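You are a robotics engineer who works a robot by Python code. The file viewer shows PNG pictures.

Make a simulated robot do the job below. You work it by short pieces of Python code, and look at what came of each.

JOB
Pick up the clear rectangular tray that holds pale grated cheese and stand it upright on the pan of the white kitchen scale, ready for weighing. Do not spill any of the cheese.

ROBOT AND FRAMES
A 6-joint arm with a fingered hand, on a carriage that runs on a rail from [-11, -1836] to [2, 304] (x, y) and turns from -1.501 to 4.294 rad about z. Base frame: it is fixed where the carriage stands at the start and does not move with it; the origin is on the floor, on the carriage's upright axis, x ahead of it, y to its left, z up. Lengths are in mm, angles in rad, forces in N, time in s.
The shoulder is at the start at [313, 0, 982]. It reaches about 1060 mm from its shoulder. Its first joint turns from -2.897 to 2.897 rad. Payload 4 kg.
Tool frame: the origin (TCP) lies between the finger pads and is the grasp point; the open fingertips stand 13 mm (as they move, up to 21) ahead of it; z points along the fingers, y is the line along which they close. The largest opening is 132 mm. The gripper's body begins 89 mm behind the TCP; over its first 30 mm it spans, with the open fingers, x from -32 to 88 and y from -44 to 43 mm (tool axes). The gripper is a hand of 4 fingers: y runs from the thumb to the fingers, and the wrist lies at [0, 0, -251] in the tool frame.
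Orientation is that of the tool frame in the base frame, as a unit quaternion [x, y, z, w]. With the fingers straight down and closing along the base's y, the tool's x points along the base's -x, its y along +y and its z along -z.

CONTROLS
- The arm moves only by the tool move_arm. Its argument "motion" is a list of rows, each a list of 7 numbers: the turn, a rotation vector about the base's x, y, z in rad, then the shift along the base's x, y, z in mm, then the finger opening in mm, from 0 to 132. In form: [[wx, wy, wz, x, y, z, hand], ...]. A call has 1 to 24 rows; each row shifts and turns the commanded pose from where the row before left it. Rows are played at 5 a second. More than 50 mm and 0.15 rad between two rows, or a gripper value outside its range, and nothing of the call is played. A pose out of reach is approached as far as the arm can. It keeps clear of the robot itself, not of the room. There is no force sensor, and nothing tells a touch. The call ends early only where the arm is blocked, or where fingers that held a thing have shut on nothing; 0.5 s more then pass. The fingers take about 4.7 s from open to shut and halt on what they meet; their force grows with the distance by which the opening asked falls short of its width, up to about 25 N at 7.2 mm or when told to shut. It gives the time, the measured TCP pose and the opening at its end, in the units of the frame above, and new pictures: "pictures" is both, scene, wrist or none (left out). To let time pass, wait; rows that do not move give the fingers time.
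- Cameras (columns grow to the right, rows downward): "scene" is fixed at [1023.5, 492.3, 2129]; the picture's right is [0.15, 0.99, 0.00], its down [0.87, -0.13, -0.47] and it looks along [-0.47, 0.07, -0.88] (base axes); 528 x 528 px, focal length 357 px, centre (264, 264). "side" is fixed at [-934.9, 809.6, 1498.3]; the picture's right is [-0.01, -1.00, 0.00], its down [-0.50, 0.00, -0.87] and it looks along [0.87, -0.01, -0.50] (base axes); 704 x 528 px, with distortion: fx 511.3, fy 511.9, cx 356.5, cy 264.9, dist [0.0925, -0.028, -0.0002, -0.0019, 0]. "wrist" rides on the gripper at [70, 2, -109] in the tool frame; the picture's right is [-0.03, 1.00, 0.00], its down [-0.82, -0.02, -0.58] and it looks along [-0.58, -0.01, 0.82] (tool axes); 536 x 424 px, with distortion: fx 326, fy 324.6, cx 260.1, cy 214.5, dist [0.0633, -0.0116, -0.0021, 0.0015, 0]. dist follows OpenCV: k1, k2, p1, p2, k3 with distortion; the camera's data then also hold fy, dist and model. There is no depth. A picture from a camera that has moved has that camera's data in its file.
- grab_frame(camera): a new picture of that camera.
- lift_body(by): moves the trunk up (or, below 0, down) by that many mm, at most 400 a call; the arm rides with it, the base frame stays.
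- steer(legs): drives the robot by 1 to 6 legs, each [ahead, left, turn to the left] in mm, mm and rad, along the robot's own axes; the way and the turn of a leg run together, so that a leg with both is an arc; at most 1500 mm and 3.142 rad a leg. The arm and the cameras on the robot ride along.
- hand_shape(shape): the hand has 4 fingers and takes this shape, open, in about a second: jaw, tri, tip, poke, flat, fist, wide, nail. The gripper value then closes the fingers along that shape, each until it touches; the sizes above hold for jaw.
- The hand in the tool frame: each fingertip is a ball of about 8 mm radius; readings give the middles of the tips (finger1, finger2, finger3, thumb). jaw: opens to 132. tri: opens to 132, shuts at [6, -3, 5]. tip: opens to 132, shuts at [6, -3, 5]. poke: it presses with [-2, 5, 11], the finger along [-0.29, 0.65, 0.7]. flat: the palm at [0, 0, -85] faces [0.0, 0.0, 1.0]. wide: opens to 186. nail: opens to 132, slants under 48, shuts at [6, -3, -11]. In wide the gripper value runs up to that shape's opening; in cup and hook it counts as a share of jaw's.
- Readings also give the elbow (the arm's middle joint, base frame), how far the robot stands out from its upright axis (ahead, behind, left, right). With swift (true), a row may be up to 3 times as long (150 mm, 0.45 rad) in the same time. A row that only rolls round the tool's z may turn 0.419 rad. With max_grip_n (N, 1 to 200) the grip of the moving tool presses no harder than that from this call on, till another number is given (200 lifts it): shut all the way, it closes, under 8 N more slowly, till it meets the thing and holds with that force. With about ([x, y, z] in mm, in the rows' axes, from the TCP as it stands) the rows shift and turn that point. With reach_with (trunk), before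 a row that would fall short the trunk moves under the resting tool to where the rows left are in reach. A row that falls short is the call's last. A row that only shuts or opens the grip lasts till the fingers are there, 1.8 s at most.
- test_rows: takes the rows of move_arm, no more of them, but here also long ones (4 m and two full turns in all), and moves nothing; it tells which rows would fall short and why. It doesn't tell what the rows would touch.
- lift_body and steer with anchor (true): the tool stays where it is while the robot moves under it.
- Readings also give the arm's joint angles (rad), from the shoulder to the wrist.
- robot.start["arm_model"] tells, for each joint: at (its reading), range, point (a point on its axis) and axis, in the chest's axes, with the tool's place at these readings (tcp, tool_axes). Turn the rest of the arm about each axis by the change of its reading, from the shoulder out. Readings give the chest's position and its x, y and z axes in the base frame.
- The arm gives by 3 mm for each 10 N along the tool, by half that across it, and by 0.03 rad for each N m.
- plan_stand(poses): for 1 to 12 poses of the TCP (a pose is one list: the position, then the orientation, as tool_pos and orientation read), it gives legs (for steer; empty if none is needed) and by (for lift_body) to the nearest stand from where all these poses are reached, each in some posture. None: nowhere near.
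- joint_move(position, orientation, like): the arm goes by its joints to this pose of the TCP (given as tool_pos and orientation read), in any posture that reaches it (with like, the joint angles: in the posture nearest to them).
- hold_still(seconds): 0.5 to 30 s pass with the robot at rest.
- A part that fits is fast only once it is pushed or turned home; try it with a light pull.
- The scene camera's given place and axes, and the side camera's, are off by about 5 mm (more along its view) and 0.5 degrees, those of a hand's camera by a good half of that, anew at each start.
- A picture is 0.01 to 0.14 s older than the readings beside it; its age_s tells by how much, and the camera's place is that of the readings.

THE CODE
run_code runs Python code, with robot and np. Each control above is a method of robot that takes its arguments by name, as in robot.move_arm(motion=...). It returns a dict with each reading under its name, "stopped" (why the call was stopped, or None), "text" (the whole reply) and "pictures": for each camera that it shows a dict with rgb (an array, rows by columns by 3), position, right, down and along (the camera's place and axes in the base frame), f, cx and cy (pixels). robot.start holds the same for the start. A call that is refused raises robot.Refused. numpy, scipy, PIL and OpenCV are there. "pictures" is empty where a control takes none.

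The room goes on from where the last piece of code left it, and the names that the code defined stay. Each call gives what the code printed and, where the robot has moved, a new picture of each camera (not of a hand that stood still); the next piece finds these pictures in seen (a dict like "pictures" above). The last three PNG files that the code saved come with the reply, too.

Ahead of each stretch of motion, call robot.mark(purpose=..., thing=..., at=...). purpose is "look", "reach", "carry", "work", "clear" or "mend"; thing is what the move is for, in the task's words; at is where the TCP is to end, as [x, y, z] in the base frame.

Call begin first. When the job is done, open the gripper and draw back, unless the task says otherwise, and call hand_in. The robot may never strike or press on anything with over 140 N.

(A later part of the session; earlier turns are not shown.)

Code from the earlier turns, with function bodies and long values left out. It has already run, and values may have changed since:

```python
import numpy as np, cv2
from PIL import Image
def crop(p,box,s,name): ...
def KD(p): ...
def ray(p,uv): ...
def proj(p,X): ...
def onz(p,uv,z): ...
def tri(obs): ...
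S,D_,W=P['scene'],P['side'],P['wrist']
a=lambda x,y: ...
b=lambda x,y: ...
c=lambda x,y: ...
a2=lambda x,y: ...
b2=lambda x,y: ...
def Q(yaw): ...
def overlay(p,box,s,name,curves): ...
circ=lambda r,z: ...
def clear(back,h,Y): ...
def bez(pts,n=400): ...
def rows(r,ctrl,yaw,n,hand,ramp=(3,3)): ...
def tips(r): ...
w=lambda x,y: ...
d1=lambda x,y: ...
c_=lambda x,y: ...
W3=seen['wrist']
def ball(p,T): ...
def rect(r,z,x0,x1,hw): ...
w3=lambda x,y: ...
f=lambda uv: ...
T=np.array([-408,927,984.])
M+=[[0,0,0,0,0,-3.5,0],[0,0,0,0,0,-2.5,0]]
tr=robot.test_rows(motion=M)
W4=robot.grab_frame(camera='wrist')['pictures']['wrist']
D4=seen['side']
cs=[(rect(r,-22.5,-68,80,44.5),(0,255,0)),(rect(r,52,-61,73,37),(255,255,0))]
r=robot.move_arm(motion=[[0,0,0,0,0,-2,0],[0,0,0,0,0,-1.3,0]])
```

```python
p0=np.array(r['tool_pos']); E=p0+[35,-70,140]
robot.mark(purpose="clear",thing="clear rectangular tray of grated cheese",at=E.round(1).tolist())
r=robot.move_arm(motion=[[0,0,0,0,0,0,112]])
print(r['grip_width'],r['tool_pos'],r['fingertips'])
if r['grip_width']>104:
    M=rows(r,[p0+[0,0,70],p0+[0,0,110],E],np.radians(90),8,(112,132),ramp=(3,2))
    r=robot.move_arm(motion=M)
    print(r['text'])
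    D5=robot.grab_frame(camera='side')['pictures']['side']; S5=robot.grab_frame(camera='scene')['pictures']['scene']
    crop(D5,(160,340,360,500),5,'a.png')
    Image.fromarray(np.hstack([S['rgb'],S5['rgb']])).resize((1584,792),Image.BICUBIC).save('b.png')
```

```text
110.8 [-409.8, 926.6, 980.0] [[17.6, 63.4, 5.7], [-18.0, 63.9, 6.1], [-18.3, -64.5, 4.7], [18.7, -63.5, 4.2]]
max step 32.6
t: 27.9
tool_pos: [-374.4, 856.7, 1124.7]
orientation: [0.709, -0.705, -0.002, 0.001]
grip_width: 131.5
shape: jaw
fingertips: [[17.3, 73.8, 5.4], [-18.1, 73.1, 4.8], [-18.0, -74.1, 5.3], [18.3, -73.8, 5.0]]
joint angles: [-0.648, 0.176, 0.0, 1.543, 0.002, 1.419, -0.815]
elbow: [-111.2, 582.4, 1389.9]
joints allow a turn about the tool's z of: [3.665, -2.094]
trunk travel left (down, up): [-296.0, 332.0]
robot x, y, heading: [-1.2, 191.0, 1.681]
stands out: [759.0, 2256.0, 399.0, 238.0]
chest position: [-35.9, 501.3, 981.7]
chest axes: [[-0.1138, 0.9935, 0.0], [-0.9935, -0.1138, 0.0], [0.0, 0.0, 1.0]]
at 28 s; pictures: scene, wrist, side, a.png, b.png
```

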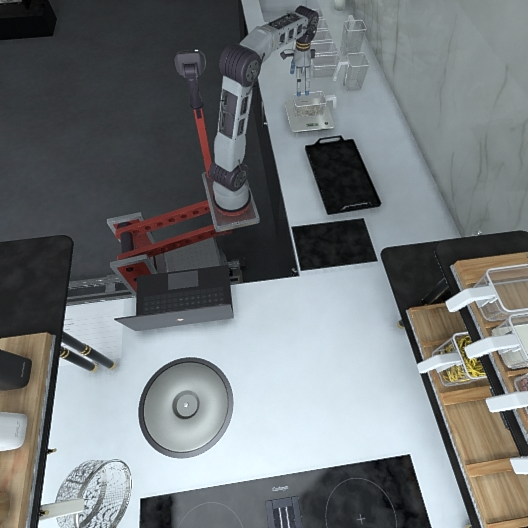

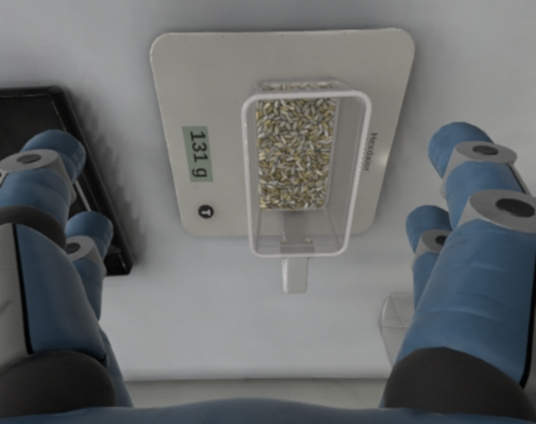

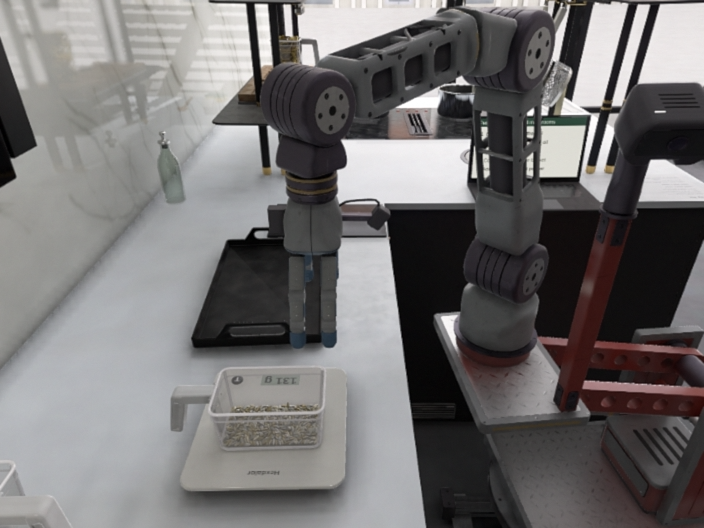

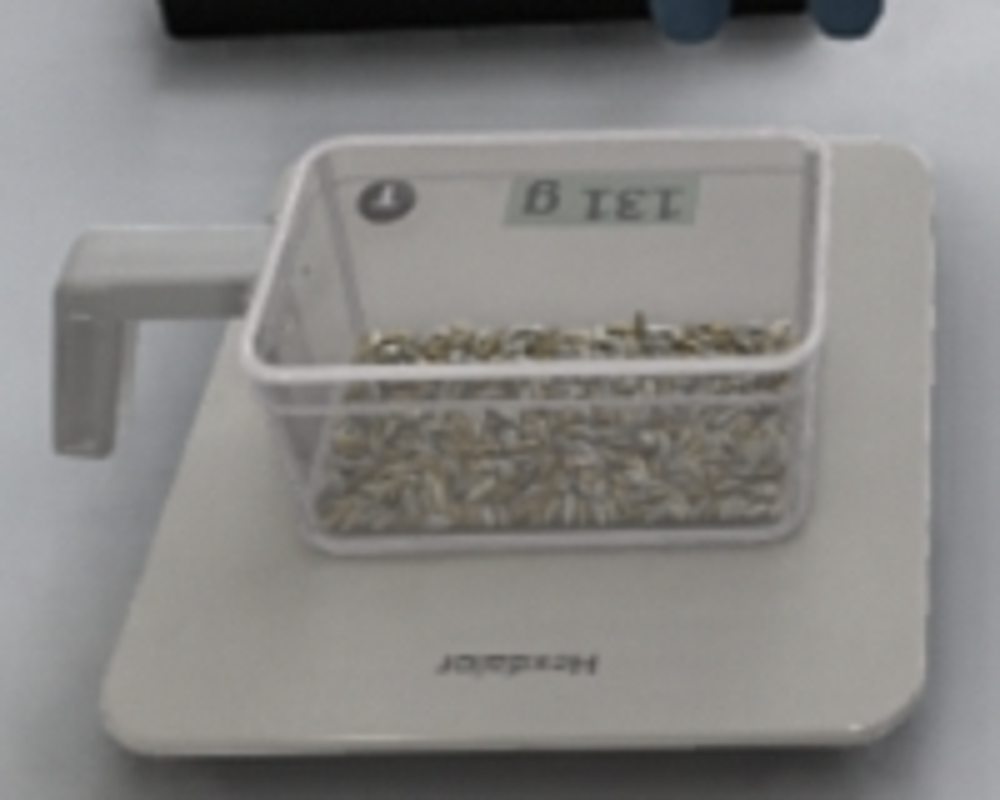

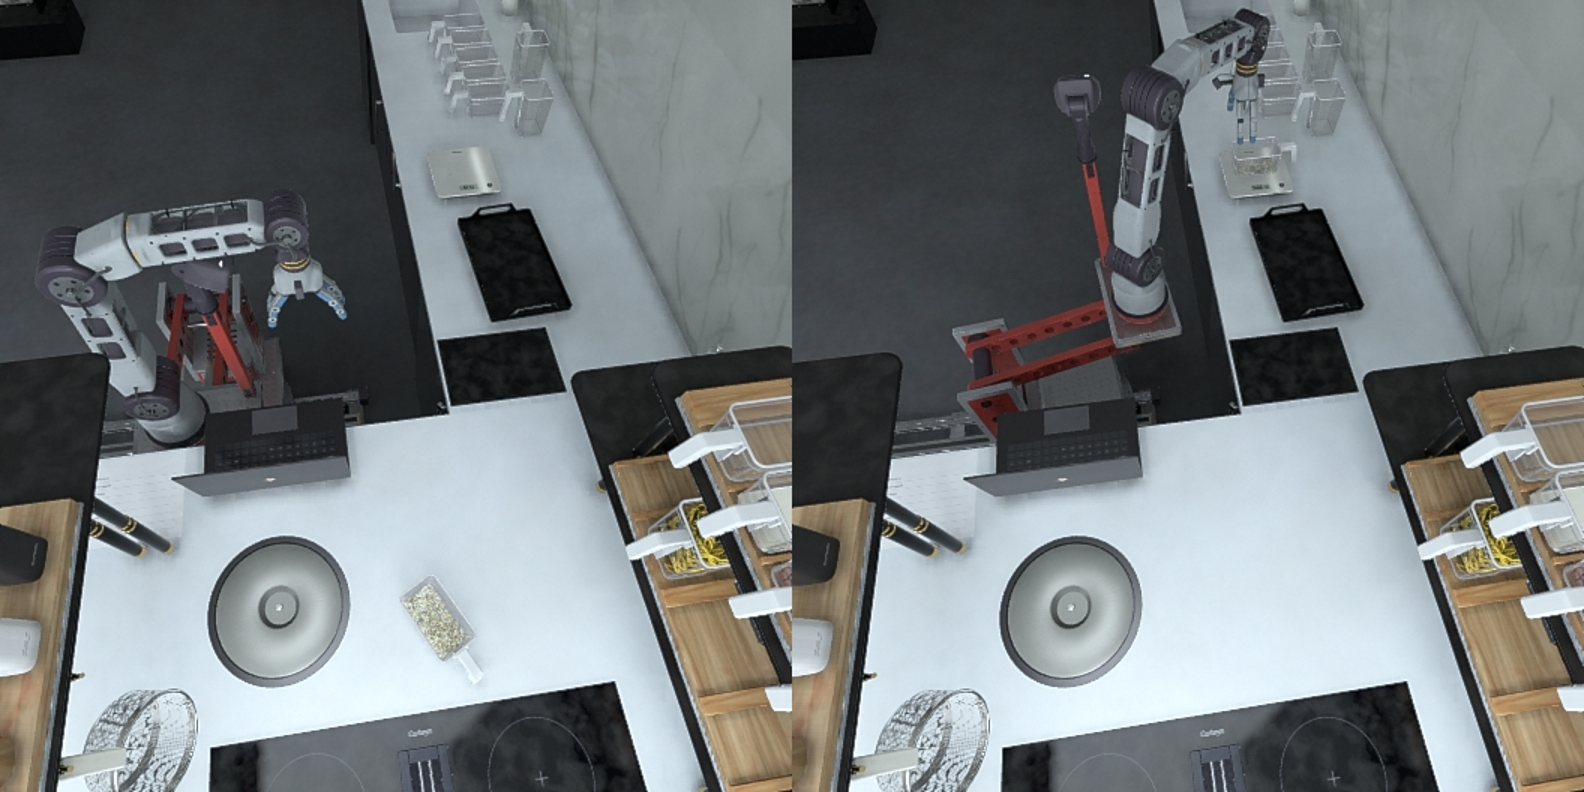

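Request:
hand_in()

```text
Handed in.
```

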